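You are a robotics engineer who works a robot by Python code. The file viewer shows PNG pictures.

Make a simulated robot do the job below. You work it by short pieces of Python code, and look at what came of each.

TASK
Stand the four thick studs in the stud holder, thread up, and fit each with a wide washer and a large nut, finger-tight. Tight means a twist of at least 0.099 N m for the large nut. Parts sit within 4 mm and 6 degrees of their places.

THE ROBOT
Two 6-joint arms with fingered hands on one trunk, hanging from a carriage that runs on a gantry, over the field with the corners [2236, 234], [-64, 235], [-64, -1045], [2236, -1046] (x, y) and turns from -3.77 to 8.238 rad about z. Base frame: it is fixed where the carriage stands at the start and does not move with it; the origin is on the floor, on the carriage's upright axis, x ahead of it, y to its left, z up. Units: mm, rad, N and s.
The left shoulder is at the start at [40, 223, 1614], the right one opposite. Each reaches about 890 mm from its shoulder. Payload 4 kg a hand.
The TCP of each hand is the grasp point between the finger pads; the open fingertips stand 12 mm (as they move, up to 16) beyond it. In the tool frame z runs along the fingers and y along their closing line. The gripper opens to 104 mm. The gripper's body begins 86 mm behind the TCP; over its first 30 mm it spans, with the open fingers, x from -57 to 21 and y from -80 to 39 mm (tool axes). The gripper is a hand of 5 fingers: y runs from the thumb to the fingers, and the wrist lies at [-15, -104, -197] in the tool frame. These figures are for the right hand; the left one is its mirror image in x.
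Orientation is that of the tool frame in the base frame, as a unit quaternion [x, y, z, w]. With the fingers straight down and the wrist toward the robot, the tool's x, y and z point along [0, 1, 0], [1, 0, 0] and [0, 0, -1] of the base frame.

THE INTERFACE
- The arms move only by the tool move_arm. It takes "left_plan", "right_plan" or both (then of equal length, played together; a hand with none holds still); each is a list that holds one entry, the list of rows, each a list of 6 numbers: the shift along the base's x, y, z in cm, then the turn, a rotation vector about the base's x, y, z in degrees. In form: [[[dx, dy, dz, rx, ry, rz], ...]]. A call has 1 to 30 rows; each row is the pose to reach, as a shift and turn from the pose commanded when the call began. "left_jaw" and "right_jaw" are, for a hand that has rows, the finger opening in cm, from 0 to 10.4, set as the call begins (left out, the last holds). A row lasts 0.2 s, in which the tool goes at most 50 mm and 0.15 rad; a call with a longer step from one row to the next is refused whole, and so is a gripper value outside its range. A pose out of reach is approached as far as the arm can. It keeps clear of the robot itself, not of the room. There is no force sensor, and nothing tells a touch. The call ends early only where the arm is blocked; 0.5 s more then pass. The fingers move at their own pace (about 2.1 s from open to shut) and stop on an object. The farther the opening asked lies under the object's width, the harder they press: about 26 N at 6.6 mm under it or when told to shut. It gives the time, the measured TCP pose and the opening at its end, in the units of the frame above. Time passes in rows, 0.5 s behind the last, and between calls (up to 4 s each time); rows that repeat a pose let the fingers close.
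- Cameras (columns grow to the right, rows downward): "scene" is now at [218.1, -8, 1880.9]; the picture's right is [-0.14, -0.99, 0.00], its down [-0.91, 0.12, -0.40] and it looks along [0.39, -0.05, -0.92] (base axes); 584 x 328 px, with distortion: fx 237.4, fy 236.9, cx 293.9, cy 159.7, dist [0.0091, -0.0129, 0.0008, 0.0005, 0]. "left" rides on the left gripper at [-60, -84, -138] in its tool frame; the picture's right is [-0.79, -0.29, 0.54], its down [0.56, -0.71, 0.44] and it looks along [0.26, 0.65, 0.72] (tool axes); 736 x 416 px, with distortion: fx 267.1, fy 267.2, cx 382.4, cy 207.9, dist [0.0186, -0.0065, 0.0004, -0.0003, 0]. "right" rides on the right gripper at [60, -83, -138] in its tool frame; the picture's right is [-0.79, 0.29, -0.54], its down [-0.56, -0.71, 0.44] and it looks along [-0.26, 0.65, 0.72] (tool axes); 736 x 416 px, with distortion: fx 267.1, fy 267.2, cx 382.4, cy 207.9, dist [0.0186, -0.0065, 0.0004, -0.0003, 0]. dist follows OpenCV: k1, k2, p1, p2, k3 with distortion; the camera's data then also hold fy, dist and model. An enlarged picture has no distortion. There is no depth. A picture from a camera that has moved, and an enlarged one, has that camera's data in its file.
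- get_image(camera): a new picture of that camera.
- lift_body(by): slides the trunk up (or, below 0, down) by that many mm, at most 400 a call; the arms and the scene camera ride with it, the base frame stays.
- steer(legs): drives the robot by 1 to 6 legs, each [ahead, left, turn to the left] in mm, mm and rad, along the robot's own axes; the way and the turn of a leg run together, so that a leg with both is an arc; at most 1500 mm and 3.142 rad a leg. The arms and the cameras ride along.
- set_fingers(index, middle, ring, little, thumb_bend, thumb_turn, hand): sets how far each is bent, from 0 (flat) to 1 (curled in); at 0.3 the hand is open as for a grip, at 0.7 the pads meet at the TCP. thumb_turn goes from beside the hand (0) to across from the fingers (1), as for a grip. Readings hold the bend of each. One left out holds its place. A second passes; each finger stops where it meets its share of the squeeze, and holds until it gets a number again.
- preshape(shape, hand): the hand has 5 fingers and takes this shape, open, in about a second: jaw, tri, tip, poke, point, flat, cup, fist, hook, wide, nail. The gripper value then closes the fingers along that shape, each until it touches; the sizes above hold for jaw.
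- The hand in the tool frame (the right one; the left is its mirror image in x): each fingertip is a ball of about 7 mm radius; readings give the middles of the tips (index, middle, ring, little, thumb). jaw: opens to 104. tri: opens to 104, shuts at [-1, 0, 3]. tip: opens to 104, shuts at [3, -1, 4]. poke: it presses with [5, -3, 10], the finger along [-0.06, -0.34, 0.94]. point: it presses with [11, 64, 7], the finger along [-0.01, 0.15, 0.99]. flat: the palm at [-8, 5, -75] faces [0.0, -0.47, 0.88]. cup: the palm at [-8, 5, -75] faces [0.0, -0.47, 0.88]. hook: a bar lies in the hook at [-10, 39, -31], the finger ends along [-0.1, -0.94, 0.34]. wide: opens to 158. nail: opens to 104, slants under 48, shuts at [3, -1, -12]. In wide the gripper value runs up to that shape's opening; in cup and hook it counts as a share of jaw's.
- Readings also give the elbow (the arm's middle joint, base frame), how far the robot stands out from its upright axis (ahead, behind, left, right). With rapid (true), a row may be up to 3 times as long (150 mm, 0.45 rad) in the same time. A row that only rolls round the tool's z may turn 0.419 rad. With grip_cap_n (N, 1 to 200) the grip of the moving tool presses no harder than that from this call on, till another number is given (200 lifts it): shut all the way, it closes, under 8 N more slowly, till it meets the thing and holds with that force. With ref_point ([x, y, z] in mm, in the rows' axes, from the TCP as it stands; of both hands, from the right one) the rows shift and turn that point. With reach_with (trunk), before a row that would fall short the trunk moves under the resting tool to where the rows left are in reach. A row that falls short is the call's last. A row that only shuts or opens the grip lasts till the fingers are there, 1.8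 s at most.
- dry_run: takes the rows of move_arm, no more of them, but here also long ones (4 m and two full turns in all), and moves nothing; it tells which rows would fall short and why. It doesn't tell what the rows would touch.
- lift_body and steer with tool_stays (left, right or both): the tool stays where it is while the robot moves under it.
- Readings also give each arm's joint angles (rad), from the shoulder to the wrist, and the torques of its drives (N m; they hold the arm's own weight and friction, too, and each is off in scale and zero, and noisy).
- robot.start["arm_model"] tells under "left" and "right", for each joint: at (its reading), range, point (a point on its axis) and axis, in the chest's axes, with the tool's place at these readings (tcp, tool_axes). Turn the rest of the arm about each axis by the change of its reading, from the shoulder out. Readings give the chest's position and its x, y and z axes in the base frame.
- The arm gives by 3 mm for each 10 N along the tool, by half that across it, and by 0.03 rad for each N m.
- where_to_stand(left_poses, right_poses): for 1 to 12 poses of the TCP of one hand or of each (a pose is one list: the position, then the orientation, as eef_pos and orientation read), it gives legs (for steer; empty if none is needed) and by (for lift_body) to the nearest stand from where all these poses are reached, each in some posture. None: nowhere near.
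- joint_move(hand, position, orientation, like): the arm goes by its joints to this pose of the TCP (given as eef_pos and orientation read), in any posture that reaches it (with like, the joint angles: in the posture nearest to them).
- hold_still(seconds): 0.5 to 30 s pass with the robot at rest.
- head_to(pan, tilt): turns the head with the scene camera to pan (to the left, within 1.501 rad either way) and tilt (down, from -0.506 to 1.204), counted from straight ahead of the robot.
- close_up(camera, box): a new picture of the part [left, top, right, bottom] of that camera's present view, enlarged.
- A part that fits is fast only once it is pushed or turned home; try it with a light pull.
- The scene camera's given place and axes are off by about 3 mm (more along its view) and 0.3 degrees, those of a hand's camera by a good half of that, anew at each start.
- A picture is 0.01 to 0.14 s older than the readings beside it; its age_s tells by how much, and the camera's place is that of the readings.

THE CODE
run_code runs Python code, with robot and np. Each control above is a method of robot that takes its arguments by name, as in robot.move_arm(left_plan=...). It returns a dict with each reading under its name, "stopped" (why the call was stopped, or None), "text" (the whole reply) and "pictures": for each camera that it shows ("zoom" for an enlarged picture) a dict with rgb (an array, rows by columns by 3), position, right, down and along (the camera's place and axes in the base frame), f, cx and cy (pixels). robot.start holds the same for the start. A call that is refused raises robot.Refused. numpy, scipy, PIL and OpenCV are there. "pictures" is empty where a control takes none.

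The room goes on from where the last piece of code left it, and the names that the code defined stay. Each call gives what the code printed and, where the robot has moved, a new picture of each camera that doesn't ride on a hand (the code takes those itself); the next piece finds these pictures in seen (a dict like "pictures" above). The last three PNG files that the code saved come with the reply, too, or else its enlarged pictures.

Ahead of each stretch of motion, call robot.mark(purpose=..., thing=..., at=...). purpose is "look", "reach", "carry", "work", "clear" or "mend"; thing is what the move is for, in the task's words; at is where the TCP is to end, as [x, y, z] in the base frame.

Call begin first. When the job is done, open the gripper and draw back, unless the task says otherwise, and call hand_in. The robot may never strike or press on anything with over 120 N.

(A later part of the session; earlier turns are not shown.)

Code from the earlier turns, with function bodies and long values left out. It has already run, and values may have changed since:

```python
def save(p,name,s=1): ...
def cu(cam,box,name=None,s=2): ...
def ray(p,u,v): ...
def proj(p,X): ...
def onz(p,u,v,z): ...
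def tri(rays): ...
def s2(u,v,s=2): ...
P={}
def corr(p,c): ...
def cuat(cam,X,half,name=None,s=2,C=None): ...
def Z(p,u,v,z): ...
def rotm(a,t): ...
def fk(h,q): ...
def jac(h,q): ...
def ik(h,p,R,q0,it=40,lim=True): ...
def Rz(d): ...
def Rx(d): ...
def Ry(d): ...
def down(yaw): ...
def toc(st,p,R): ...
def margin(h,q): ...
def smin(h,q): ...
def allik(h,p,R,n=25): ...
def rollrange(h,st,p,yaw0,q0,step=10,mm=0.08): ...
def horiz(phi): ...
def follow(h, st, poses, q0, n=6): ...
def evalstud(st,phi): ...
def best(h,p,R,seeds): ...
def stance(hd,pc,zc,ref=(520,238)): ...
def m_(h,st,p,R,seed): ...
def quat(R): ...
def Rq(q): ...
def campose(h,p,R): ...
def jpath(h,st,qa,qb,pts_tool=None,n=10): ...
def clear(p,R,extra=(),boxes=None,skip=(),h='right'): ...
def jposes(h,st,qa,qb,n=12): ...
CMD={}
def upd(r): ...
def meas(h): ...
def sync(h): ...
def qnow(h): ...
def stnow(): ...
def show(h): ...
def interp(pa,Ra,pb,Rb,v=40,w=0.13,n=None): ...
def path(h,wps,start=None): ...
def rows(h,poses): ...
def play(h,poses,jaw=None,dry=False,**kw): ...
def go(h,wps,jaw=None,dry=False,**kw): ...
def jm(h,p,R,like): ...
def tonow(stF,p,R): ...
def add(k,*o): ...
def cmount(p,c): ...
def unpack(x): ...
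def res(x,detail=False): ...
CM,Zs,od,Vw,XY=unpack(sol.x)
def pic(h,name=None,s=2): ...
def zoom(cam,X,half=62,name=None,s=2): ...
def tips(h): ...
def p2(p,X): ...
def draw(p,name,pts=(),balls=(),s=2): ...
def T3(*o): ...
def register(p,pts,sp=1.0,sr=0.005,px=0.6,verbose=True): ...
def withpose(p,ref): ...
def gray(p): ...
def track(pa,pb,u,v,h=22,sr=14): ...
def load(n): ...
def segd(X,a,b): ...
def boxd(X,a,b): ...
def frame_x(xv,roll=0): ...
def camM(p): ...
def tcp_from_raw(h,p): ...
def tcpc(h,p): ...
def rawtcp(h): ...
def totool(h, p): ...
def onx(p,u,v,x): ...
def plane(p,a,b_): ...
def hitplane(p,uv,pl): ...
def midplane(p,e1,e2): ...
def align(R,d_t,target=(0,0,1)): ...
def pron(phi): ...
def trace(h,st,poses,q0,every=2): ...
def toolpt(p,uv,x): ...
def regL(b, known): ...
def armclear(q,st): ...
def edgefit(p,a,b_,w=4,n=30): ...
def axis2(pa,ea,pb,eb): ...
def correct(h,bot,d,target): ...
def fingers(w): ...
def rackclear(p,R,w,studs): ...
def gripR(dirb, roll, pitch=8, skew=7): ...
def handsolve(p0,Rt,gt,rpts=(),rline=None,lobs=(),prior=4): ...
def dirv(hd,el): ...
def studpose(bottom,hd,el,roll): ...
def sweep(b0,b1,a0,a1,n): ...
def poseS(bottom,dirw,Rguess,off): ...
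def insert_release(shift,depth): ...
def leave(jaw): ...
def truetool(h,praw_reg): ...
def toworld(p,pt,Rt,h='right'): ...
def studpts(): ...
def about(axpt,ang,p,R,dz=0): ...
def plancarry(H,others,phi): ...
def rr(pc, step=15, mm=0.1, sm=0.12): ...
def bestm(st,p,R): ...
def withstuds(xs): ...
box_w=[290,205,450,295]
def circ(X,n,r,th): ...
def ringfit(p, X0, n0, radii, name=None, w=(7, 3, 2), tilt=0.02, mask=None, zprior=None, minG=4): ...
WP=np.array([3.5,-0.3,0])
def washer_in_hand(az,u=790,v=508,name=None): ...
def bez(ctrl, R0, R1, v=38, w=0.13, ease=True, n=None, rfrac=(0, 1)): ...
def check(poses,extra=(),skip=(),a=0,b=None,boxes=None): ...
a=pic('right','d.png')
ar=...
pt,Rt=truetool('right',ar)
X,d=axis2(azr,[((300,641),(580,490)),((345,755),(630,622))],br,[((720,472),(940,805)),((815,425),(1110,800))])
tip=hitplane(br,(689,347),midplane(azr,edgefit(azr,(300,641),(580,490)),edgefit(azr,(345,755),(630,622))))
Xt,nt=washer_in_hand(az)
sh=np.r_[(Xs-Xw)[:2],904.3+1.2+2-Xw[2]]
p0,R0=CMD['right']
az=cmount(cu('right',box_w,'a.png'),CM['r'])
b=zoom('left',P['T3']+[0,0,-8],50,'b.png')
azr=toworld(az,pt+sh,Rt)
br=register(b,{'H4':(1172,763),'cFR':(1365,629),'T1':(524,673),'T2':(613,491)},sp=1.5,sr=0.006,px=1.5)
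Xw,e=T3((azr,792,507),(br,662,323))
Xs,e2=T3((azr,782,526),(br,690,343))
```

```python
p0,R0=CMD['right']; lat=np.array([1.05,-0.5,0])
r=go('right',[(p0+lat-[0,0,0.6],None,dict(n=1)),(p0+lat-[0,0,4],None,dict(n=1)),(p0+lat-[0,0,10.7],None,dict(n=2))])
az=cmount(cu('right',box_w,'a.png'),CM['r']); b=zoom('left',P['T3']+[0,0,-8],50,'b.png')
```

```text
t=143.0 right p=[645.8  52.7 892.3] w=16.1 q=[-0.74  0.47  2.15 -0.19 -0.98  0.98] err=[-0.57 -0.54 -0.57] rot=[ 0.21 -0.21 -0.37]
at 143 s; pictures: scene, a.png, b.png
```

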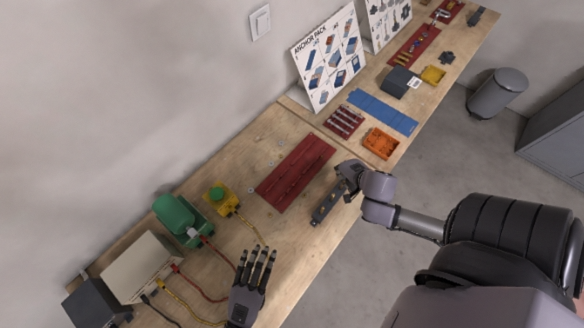

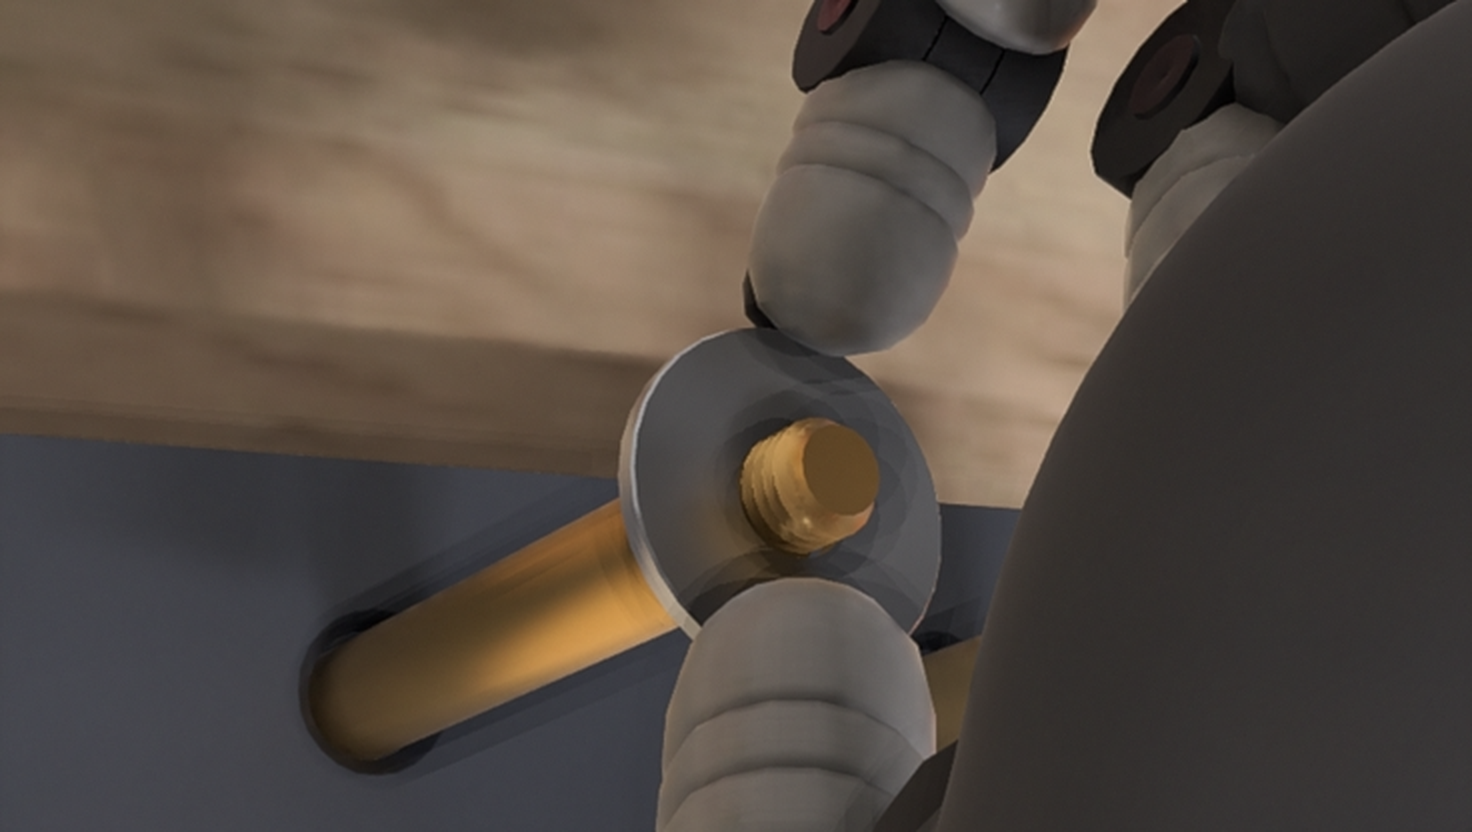

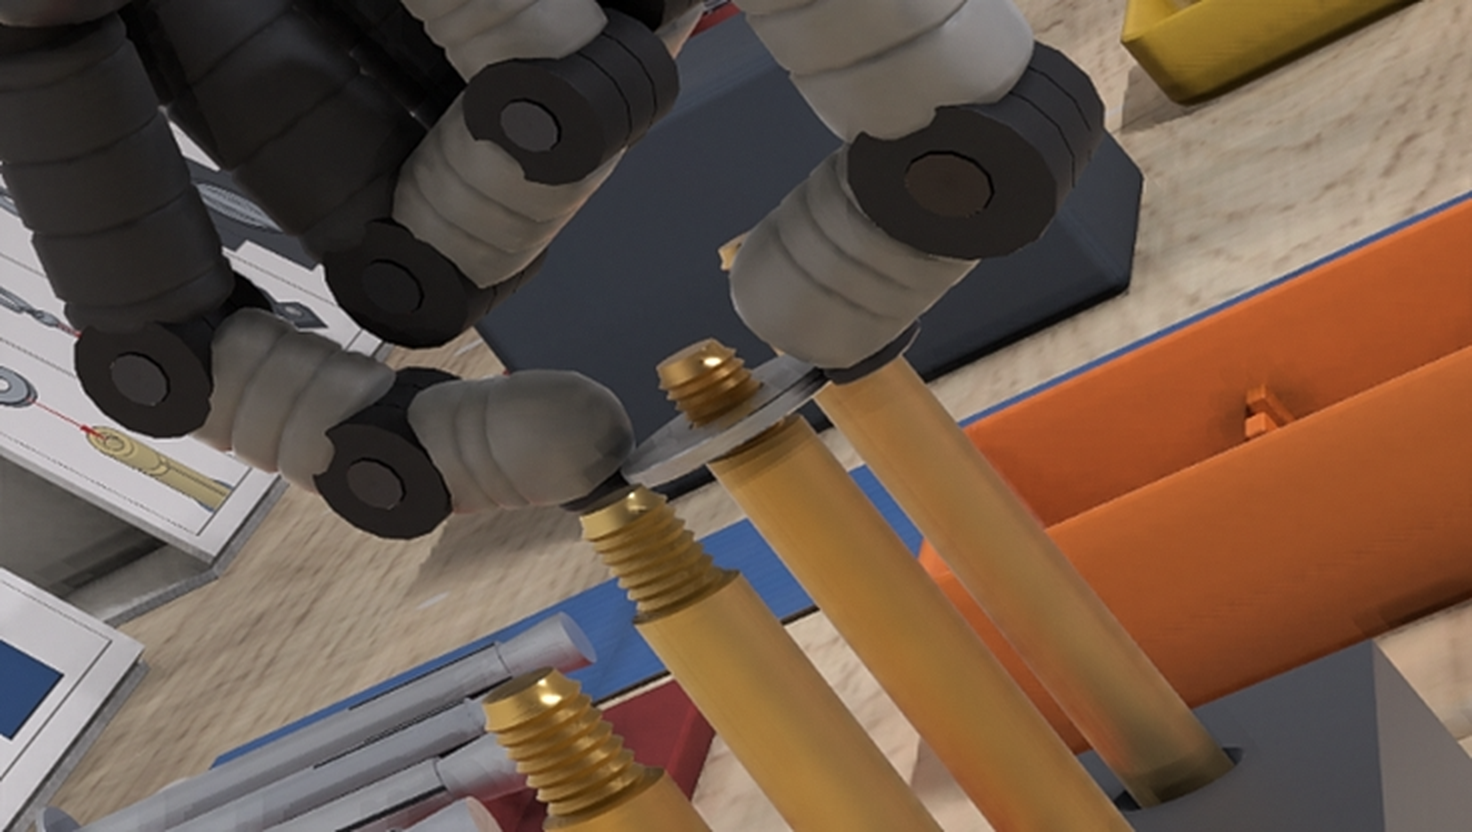

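```python
def hoverW(k,yaw,zs=798.3,h=14,off=(-1,0,-0.5)):
    R=down(yaw); return np.r_[P[k][:2],zs-3+h]-R@WP-np.array(off),R
def release(jaw,dz=-0.8,up=18,thing='wide washer on a thick stud'):
    p0,R0=CMD['right']; p1=p0+[0,0,dz]
    robot.mark(purpose='clear',thing=thing,at=(p1+[0,0,up]).round().tolist())
    return play('right',[(p1,R0),(p1,R0),(p1+[0,0,up*0.35],R0),(p1+[0,0,up],R0)],jaw=jaw)
r=release(34)
b=zoom('left',P['T3']+[0,0,-8],50,'b.png')
pf,Rf=hoverW('W3',60); p0,R0=CMD['right']
poses=bez([p0,p0+[0,50,15],pf+[0,-60,90],pf+[0,0,55],pf],R0,Rf,v=45)
t=check(poses,a=1,b=-1)
if t[0]>0:
    robot.mark(purpose='reach',thing='wide washer',at=(pf-[0,0,14]).round().tolist())
    r=play('right',poses); az=cmount(cu('right',box_w,'a.png'),CM['r'])
```

```text
t=145.0 right p=[644.8  52.3 909.4] w=34.6 q=[-0.77  0.52  2.21 -0.18 -1.03  1.02] err=[-1.57 -0.94 -0.67] rot=[ 0.1  -0.18 -0.37]
9 rows; margin,smin,step (0.31, np.float64(0.243), np.float64(0.26)) clear (32.6, 'stud642', (np.float64(0.0), np.float64(-36.0), np.float64(-20.0)))
t=147.4 right p=[668.7 361.4 809.8] w=34.6 q=[ 0.33  0.21  0.98 -0.17 -0.76  0.62] err=[-1.14 -1.69  0.  ] rot=[-0.14 -0.08 -0.02]
at 147 s; pictures: scene, b.png, a.png
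```

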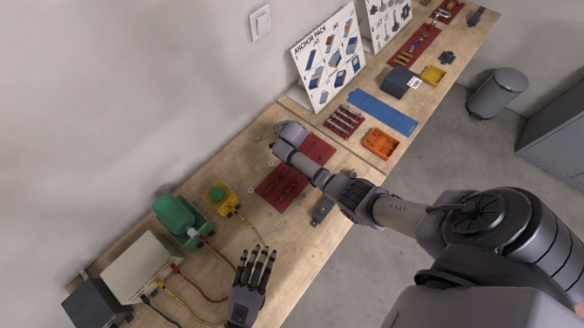

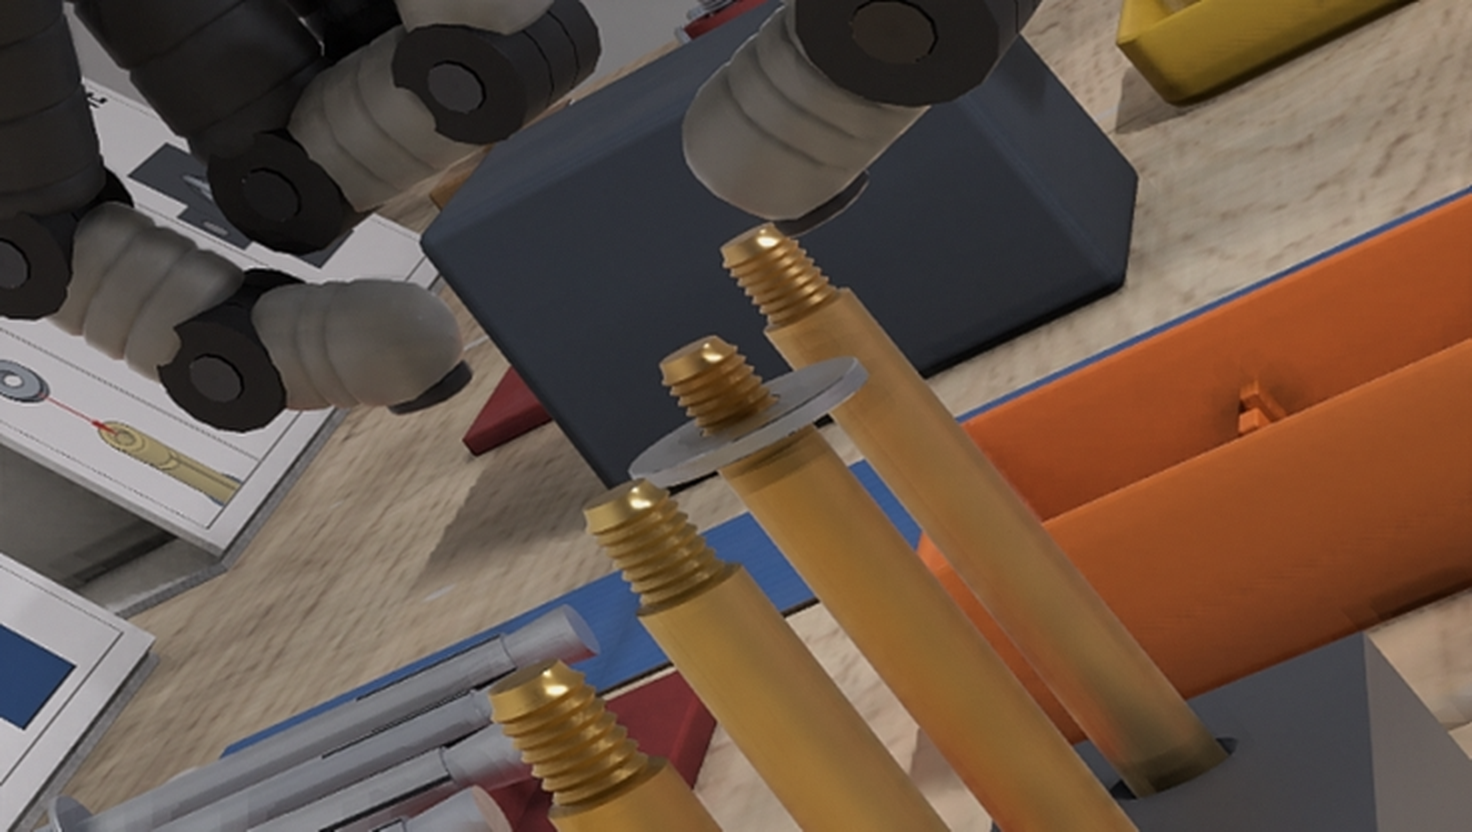

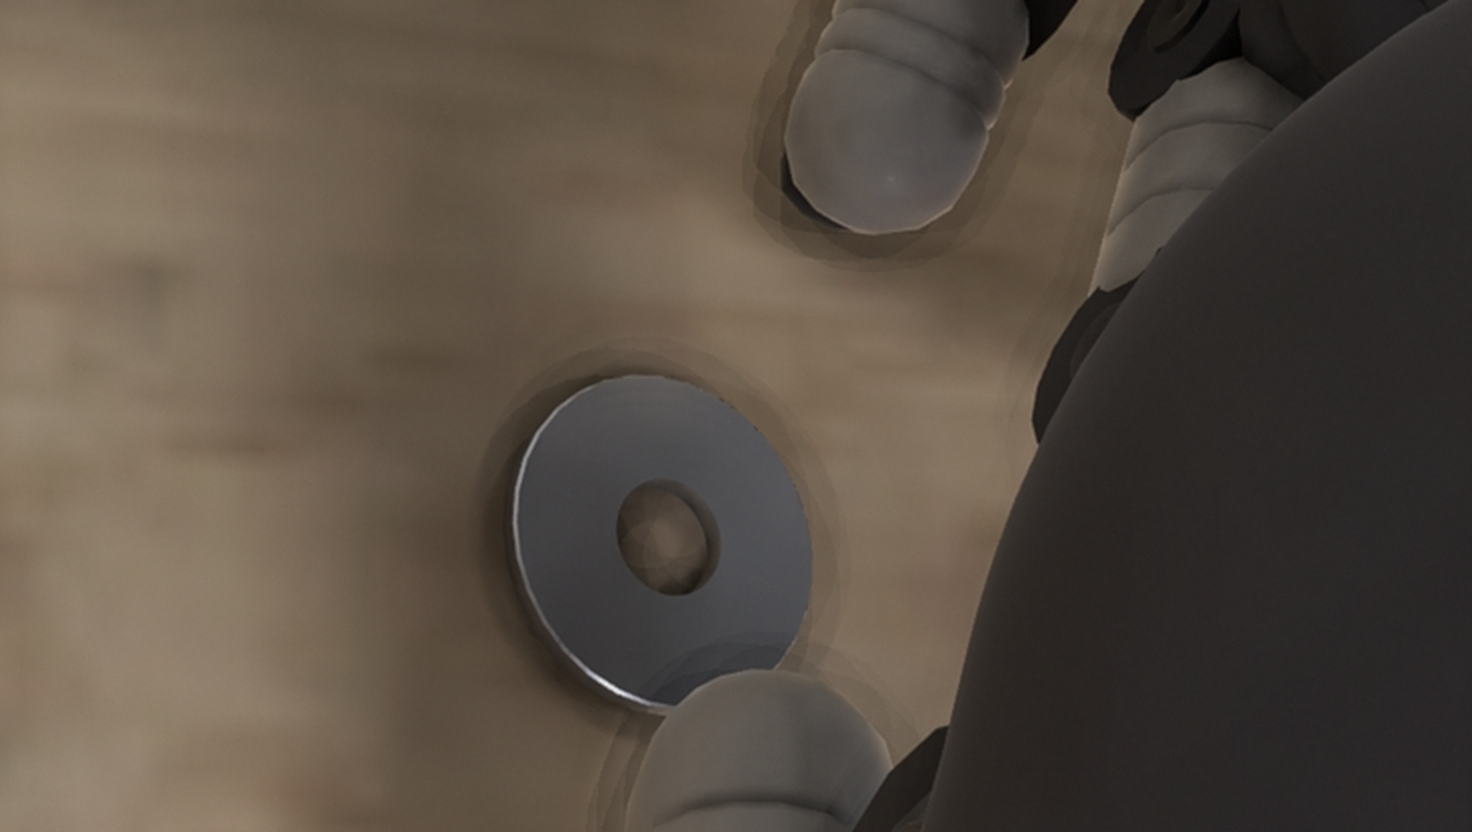

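```python
def washer_free(az,u,v,z,name=None):
    gt=totool('right',az)
    return ringfit(gt,Z(gt,u,v,z),[0,0,-1],(12,4.2),name,w=(9,4,2),tilt=0.01,mask=lambda u,v:(v>660 and u>640))
def down_on(Xt,tgt=(3.2,-1.0,-5.7)):
    p0,R0=CMD['right']; sh=R0@(Xt-np.array(tgt)); lat=np.r_[sh[:2],0]; dz=sh[2]; print('shift',sh)
    return go('right',[(p0+lat+[0,0,dz+5],None,dict(n=1)),(p0+sh,None,dict(n=1))])
Xt,nt=washer_free(az,668,537,9,'d.png')
r=down_on(Xt)
az=cmount(cu('right',box_w,'a.png'),CM['r'])
Xt,nt=washer_free(az,783,508,-5.5)
```

```text
ring [4.53 0.99 9.63] [ 0.01 -0.   -1.  ] n 124 med res 0.24
shift [ -0.16   2.38 -15.33]
t=148.1 right p=[668.5 363.8 795.3] w=34.6 q=[ 0.36  0.2   0.89 -0.19 -0.69  0.64] err=[-1.19 -1.67  0.83] rot=[-0.06 -0.22 -0.02]
ring [ 3.89 -0.61 -5.33] [ 0.01  0.01 -1.  ] n 131 med res 0.35
at 148 s; pictures: scene, d.png, a.png
```

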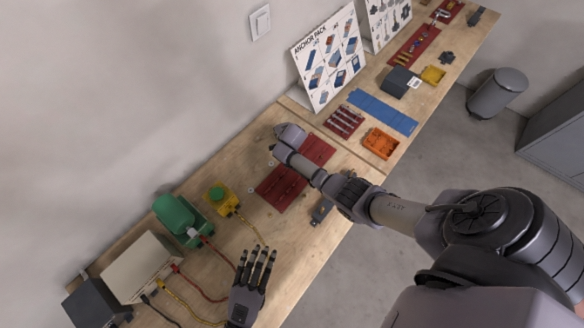

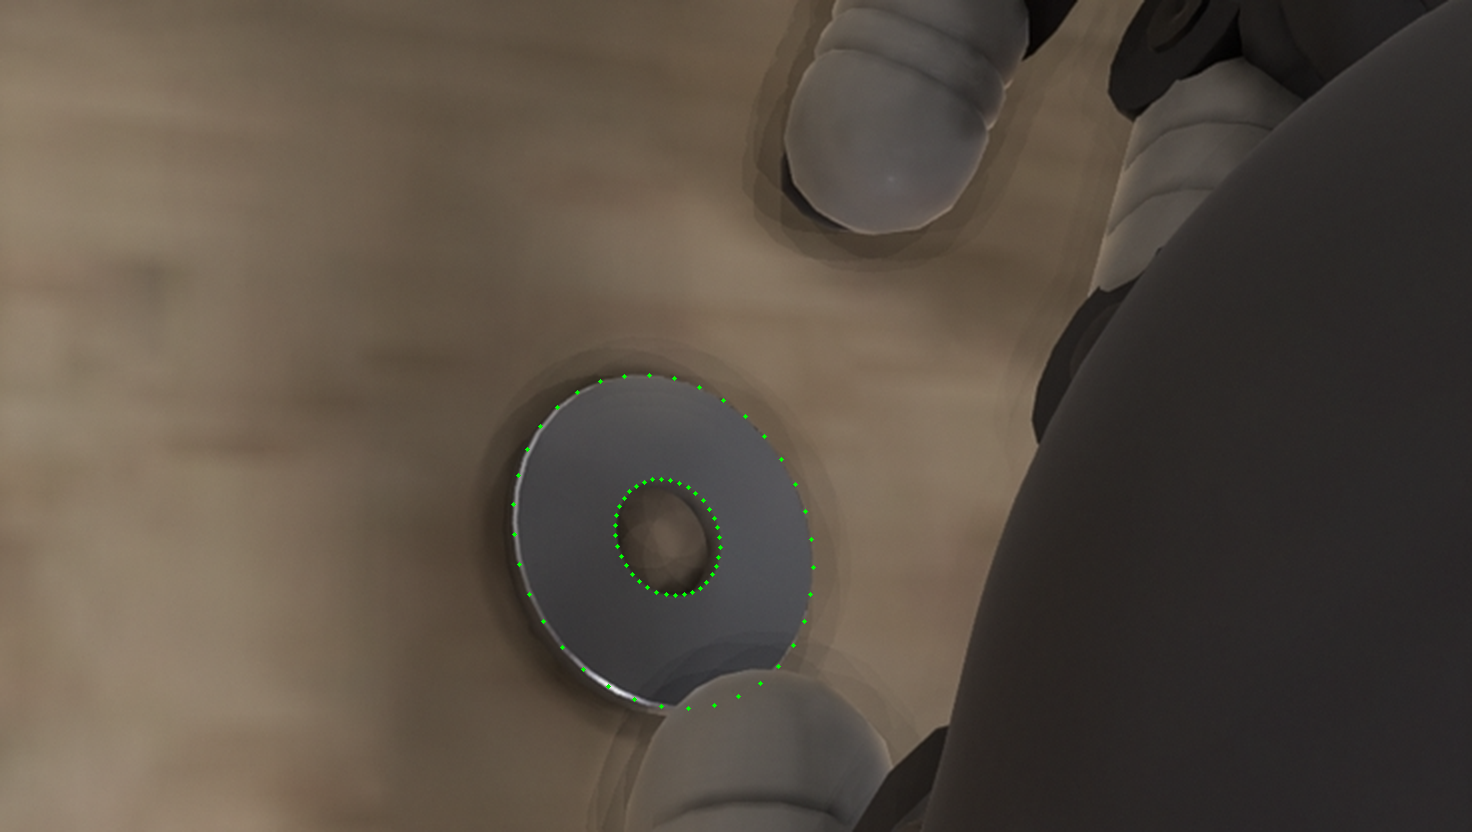

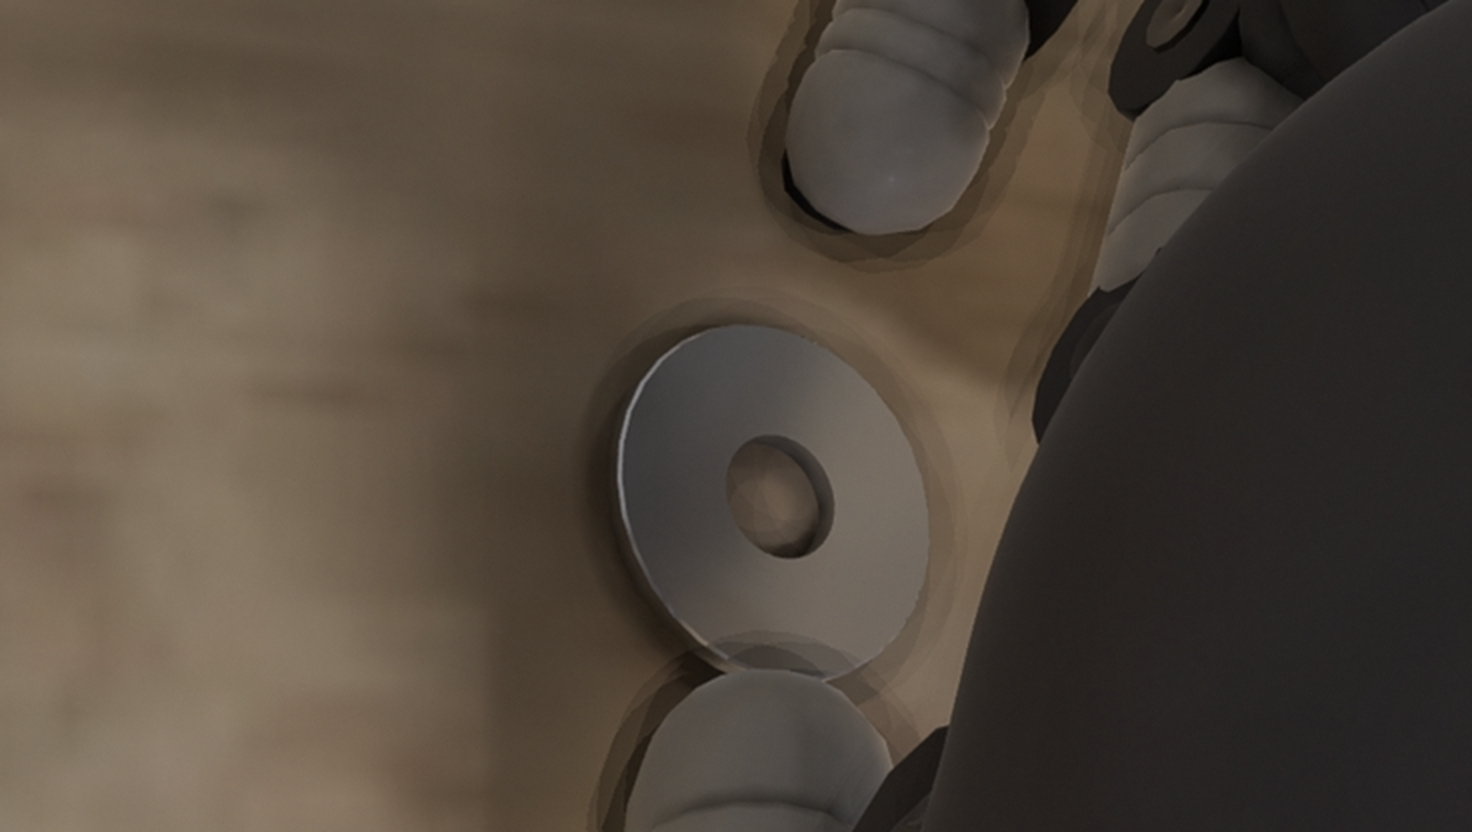

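```python
def shut_lift(thing,at,cap=5,up=16):
    p0,R0=CMD['right']
    r=play('right',[(p0,R0)],jaw=0,grip_cap_n=cap)
    robot.mark(purpose='carry',thing=thing,at=at)
    r=go('right',[(p0+[0,0,up],None,dict(n=2))]); print(r['right_fingertips'][0],r['right_fingertips'][4]); return r
def carry_w(T,yaw,Xt,nt,off,hgt=7):
    Rf=align(down(yaw),nt); pf=P[T]+[0,0,hgt]-Rf@Xt-np.array(off); p0,R0=CMD['right']
    dirh=(p0-pf)*[1,1,0]; dirh/=np.linalg.norm(dirh)
    poses=bez([p0,p0+[0,0,90],pf+dirh*80+[0,0,35],pf+dirh*8+[0,0,34],pf+[0,0,26],pf],R0,Rf,v=36)
    poses=poses[:-1]+[(pf+[0,0,3],Rf)]*(np.linalg.norm(poses[-2][0]-pf)>14)+poses[-1:]
    wex=[(tuple(Xt+[dx,dy,1]),3) for dx,dy in((10,0),(-10,0),(0,10),(0,-10))]
    t=check(poses,wex,a=1,b=-2); return poses,t
r=shut_lift('wide washer to a thick stud',[705,52,892])
az=cmount(cu('right',box_w,'a.png'),CM['r']); Xt,nt=washer_in_hand(az)
poses,t=carry_w('T4',55,Xt,nt,(-0.3,-2,-0.5)); print(np.array([p for p,R in poses]).round())
if 14<r['right_gripper_width']<20 and t[0]>0.05 and abs(Xt[2]+5.5)<2 and nt[2]<-0.99:
    r=play('right',poses)
    a=pic('right','d.png'); az=cmount(cu('right',box_w,'a.png'),CM['r']); b=zoom('left',P['T3']+[0,0,-4],50,'b.png')
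```

```text
t=148.8 right p=[668.3 363.9 795.2] w=25.1 q=[ 0.36  0.2   0.89 -0.2  -0.69  0.64] err=[-1.39 -1.57  0.73] rot=[-0.03 -0.11 -0.02]
t=149.7 right p=[667.2 363.4 811. ] w=14.1 q=[ 0.34  0.21  0.97 -0.17 -0.76  0.63] err=[-2.49 -2.07  0.53] rot=[-0.06 -0.22 -0.02]
[6.8, 11.2, -10.9] [1.0, -19.3, -11.7]
ring [ 3.55 -1.65 -5.17] [-0.03 -0.01 -1.  ] n 111 med res 0.2
Traceback (most recent call last):
  File "code139", line 16, in <module>
    poses,t=carry_w('T4',55,Xt,nt,(-0.3,-2,-0.5)); print(np.array([p for p,R in poses]).round())
            ~~~~~~~^^^^^^^^^^^^^^^^^^^^^^^^^^^^^^
  File "code139", line 11, in carry_w
    poses=poses[:-1]+[(pf+[0,0,3],Rf)]*(np.linalg.norm(poses[-2][0]-pf)>14)+poses[-1:]
                     ~~~~~~~~~~~~~~~~~^^~~~~~~~~~~~~~~~~~~~~~~~~~~~~~~~~~~~
TypeError: can't multiply sequence by non-int of type 'numpy.bool'
at 150 s; pictures: scene, a.png
```

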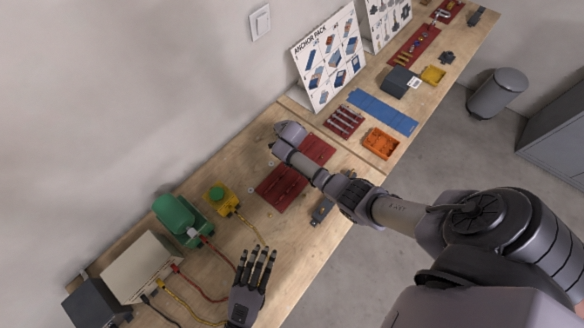

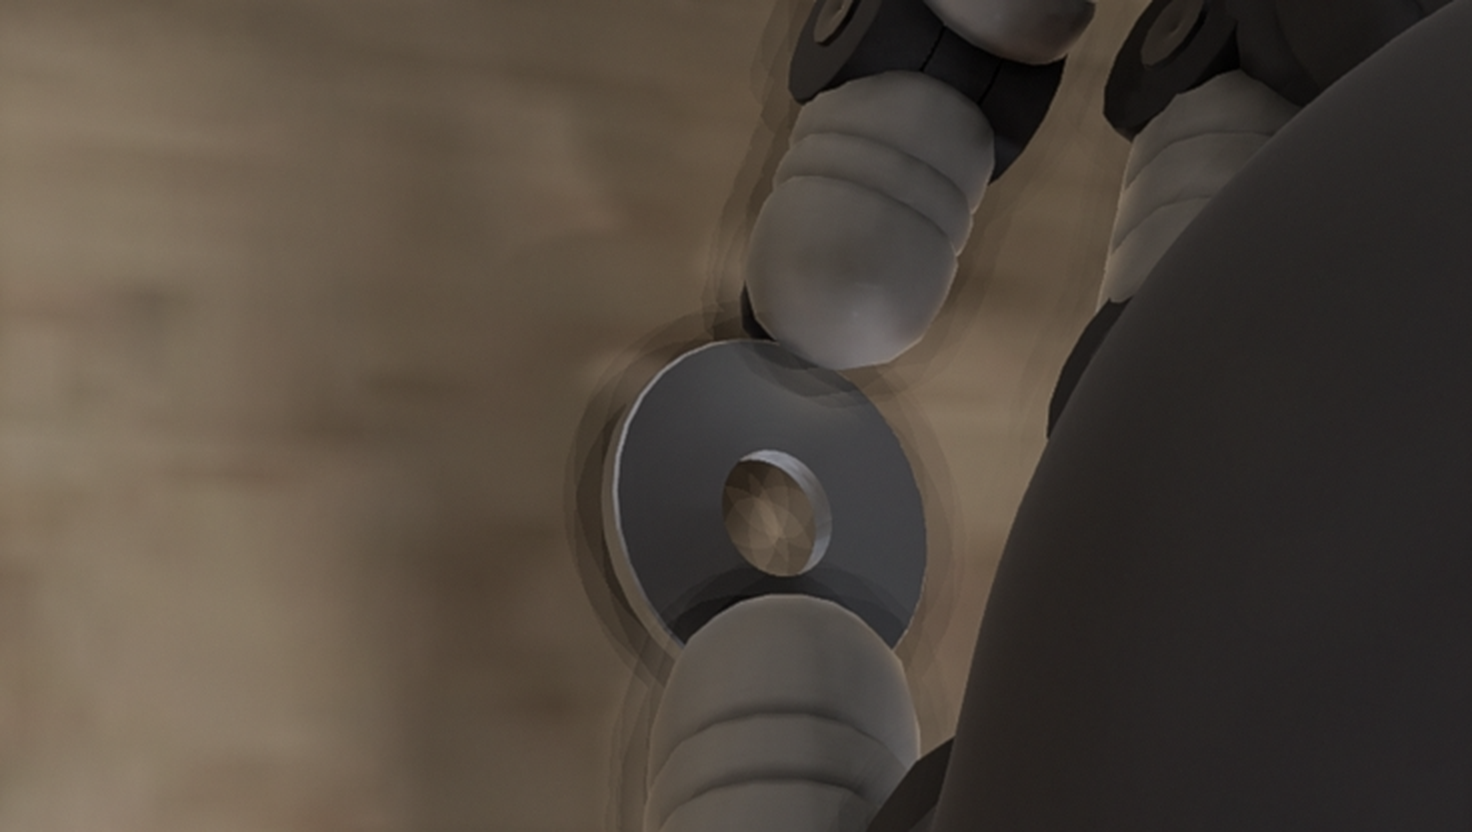

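```python
def shut_lift(thing,at,cap=5,up=16,n=3):
    p0,R0=CMD['right']
    r=play('right',[(p0,R0)]*n,jaw=0,grip_cap_n=cap)
    robot.mark(purpose='carry',thing=thing,at=at)
    r=go('right',[(p0+[0,0,up],None,dict(n=2))]); print(r['right_fingertips'][0],r['right_fingertips'][4]); return r
def carry_w(T,yaw,Xt,nt,off,hgt=7):
    Rf=align(down(yaw),nt); pf=P[T]+[0,0,hgt]-Rf@Xt-np.array(off); p0,R0=CMD['right']
    dirh=(p0-pf)*[1,1,0]; dirh/=np.linalg.norm(dirh)
    poses=bez([p0,p0+[0,0,90],pf+dirh*80+[0,0,35],pf+dirh*8+[0,0,34],pf+[0,0,26],pf+[0,0,4]],R0,Rf,v=36)+[(pf,Rf)]
    wex=[(tuple(Xt+[dx,dy,1]),3) for dx,dy in((10,0),(-10,0),(0,10),(0,-10))]
    t=check(poses,wex,a=1,b=-2); return poses,t
poses,t=carry_w('T4',55,Xt,nt,(-0.3,-2,-0.5)); print(np.array([p for p,R in poses]).round())
if t[0]>0.05:
    r=play('right',poses)
    a=pic('right','d.png'); az=cmount(cu('right',box_w,'a.png'),CM['r']); b=zoom('left',P['T3']+[0,0,-4],50,'b.png')
```

```text
13 rows; margin,smin,step (0.2, np.float64(0.098), np.float64(0.23)) clear (19.7, 'stud703', (np.float64(3.5458099415650977), np.float64(-11.650538775202802), np.float64(-4.172067974956388)))
[[670. 362. 827.]
 [672. 342. 854.]
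 [676. 315. 874.]
 [679. 285. 889.]
 [683. 254. 901.]
 [687. 221. 911.]
 [691. 189. 919.]
 [695. 156. 926.]
 [699. 122. 930.]
 [703.  89. 932.]
 [707.  57. 923.]
 [707.  54. 911.]
 [707.  54. 907.]]
t=152.8 right p=[706.6  55.8 904.9] w=14.4 q=[-0.87  0.83  2.1  -0.16 -0.93  1.44] err=[-0.57  1.79 -1.7 ] rot=[ 0.31 -0.14  0.2 ]
at 153 s; pictures: scene, d.png, a.png, b.png
```

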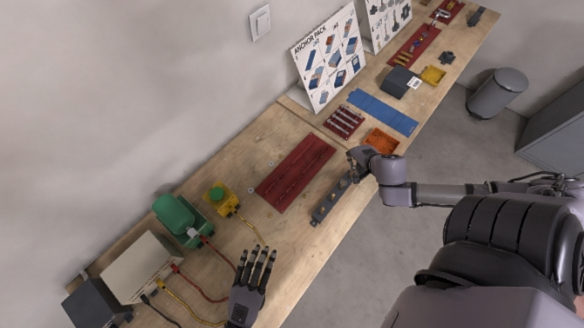

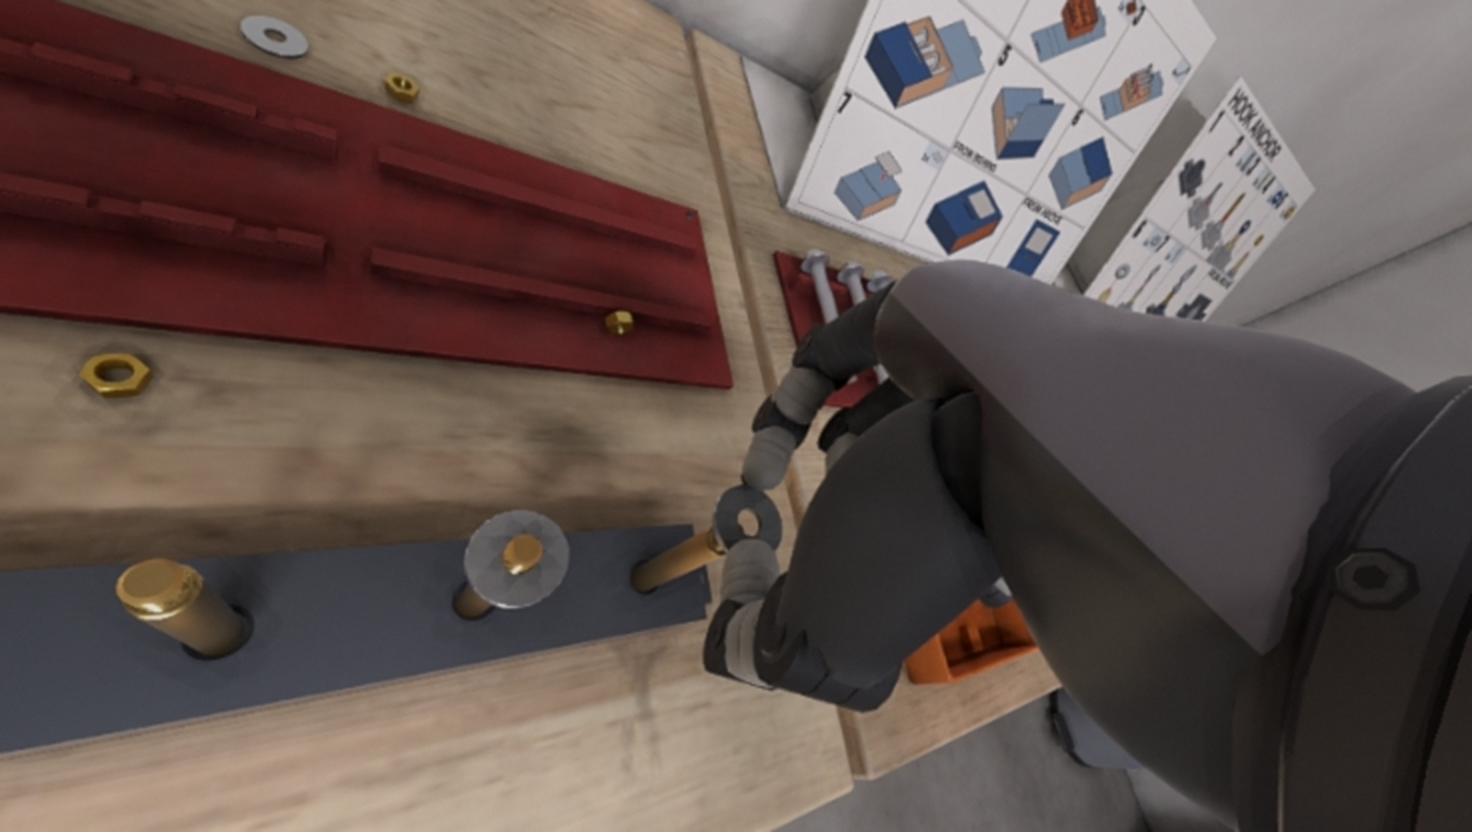

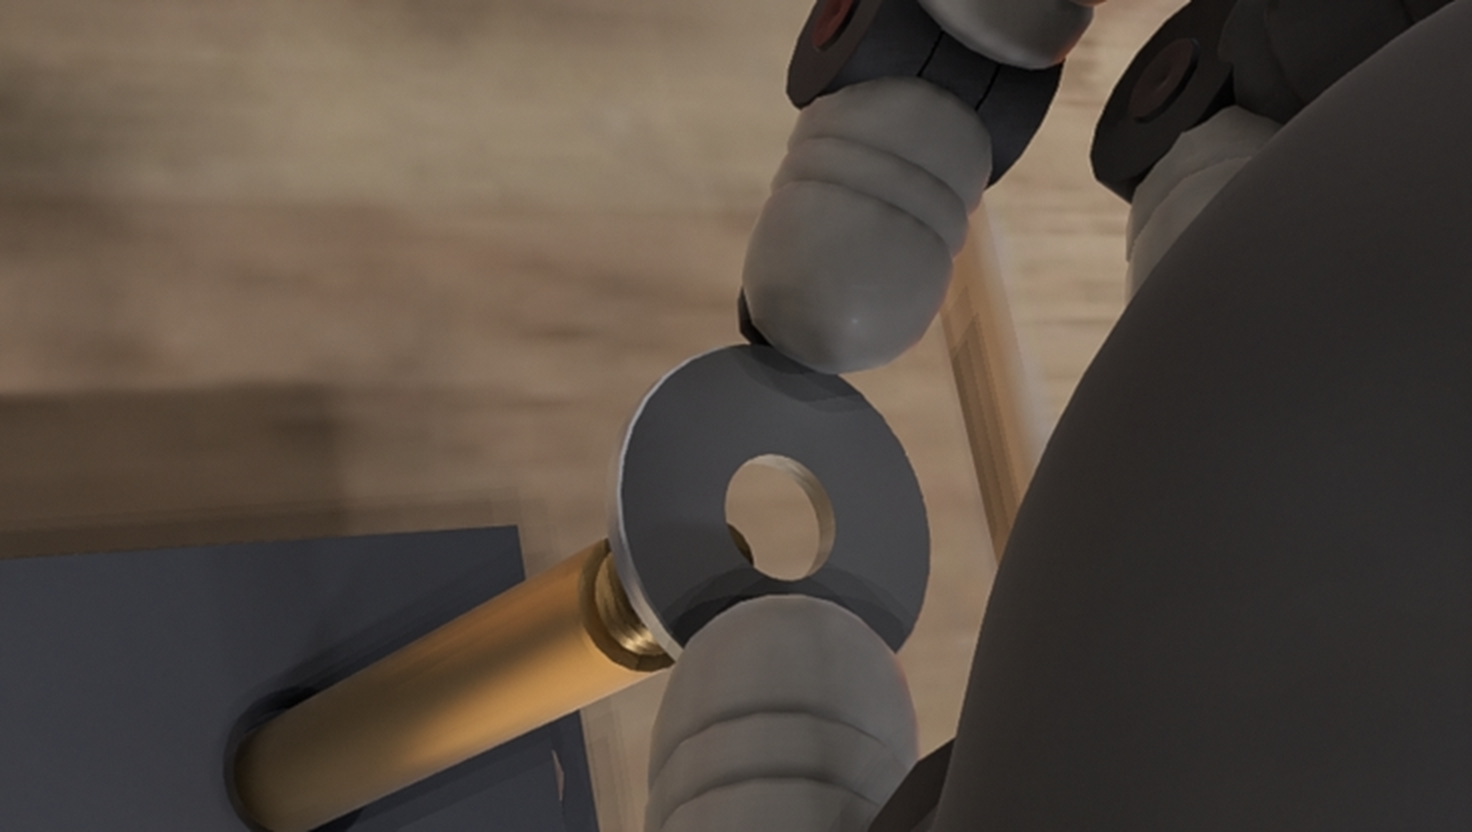

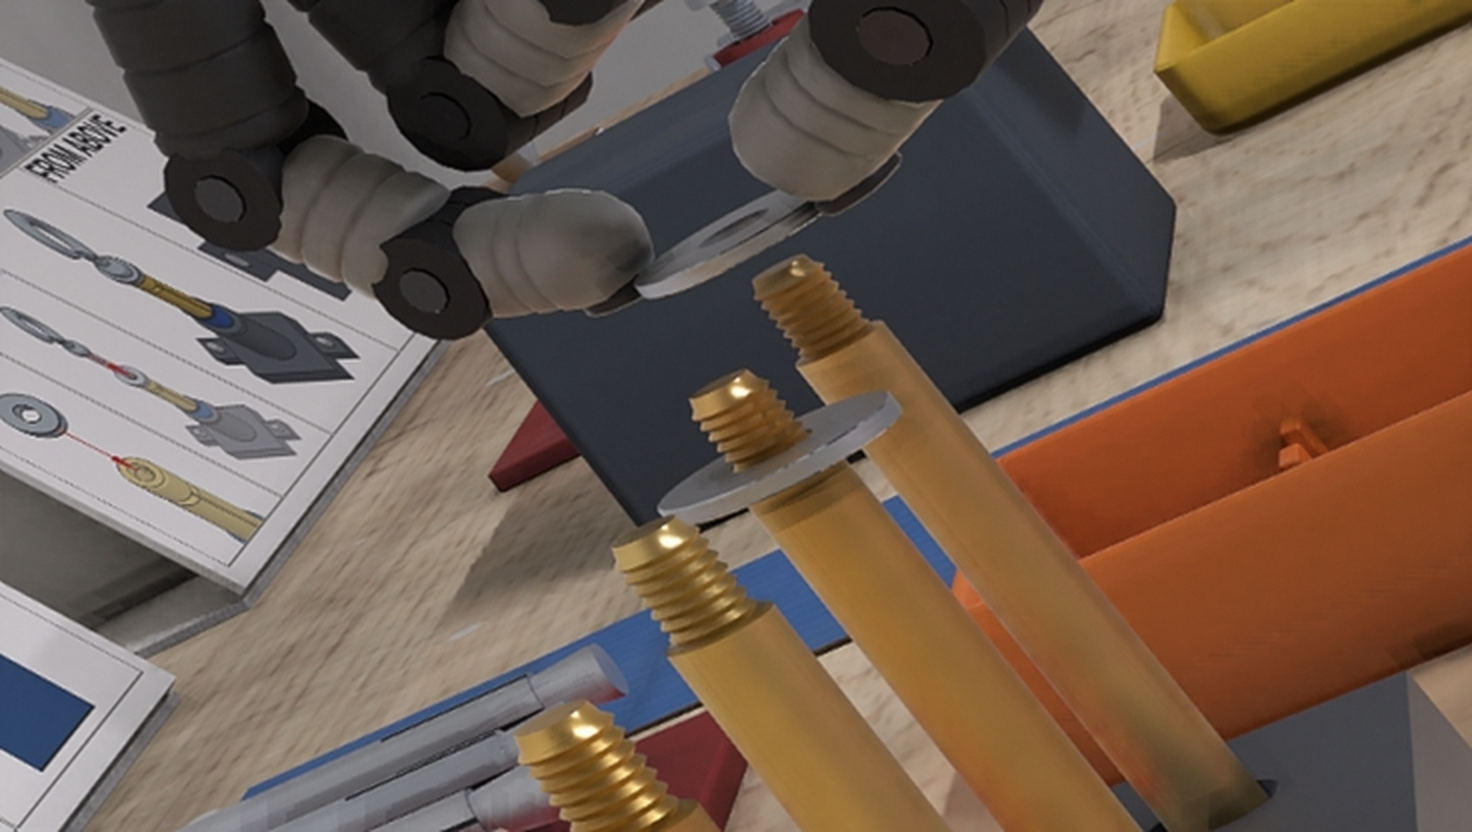

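```python
ar=register(a,{'cFL':(692,525),'W2':(274,36),'N3':(402,84),'N2':(115,371),'rivF':(690,215),'pFR':(731,384),'H2':(215,630)},sp=3,sr=0.008)
azr=withpose(az,ar); pt,Rt=truetool('right',ar); print(pt-CMD['right'][0])
br=register(b,{'cFR':(1407,672),'T1':(552,717),'T2':(643,532),'T3':(719,383),'T4':(779,267)},sp=1.5,sr=0.006,px=1.5)
Xw,e=T3((azr,779,517),(br,733,229)); print(Xw,e)
Xs,_=ringfit(azr,Z(azr,643,600,894.3),[0,0,1],(5,),tilt=0.001,mask=lambda u,v:np.hypot((u-775)/160,(v-520)/180)<1.05,zprior=894.3)
print(T3((azr,*p2(azr,Xs)[0]),(br,838,342)),T3((azr,716,563),(br,779,267)))
Xs=(T3((azr,*p2(azr,Xs)[0]),(br,838,342))[0]+T3((azr,716,563),(br,779,267))[0])/2
sh=np.r_[(Xs-Xw)[:2],904.3+1.2+2-Xw[2]]; print(sh)
if np.linalg.norm(sh)<8:
    p0,R0=CMD['right']
    r=go('right',[(p0+sh,None,dict(n=1))])
    az=cmount(cu('right',box_w,'a.png'),CM['r']); b=zoom('left',P['T3']+[0,0,-4],50,'b.png')
```

```text
reg [ 3.81  0.08  0.56 -0.11  0.06  0.08] res px [-0.4 -0.8  0.6  0.3 -0.5 -0.5 -0.6 -0.1 -0.  -0.   0.5  1.   0.5  0.2]
[ 1.68 -1.24 -1.32]
reg [ 1.02 -0.27 -0.53 -0.12 -0.11  0.08] res px [-0.8 -1.3 -0.8  0.1  1.5 -0.8  0.4  1.1 -0.1  1. ]
[705.23  53.88 909.97] [0.5166018999380899, 0.5166018999380853]
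ring [703.51  51.94 894.3 ] [-0. -0.  1.] n 33 med res 0.1
(array([703.46,  52.4 , 894.29]), [0.45946690873525436, 0.45946690873525037]) (array([703.5 ,  52.34, 904.29]), [0.43368162872182, 0.4336816287218644])
[-1.76 -1.51 -2.47]
t=153.5 right p=[705.6  53.3 903.3] w=14.4 q=[-0.87  0.81  2.1  -0.17 -0.94  1.43] err=[ 0.19  0.8  -0.83] rot=[0.23 0.   0.09]
at 153 s; pictures: scene, a.png, b.png
```

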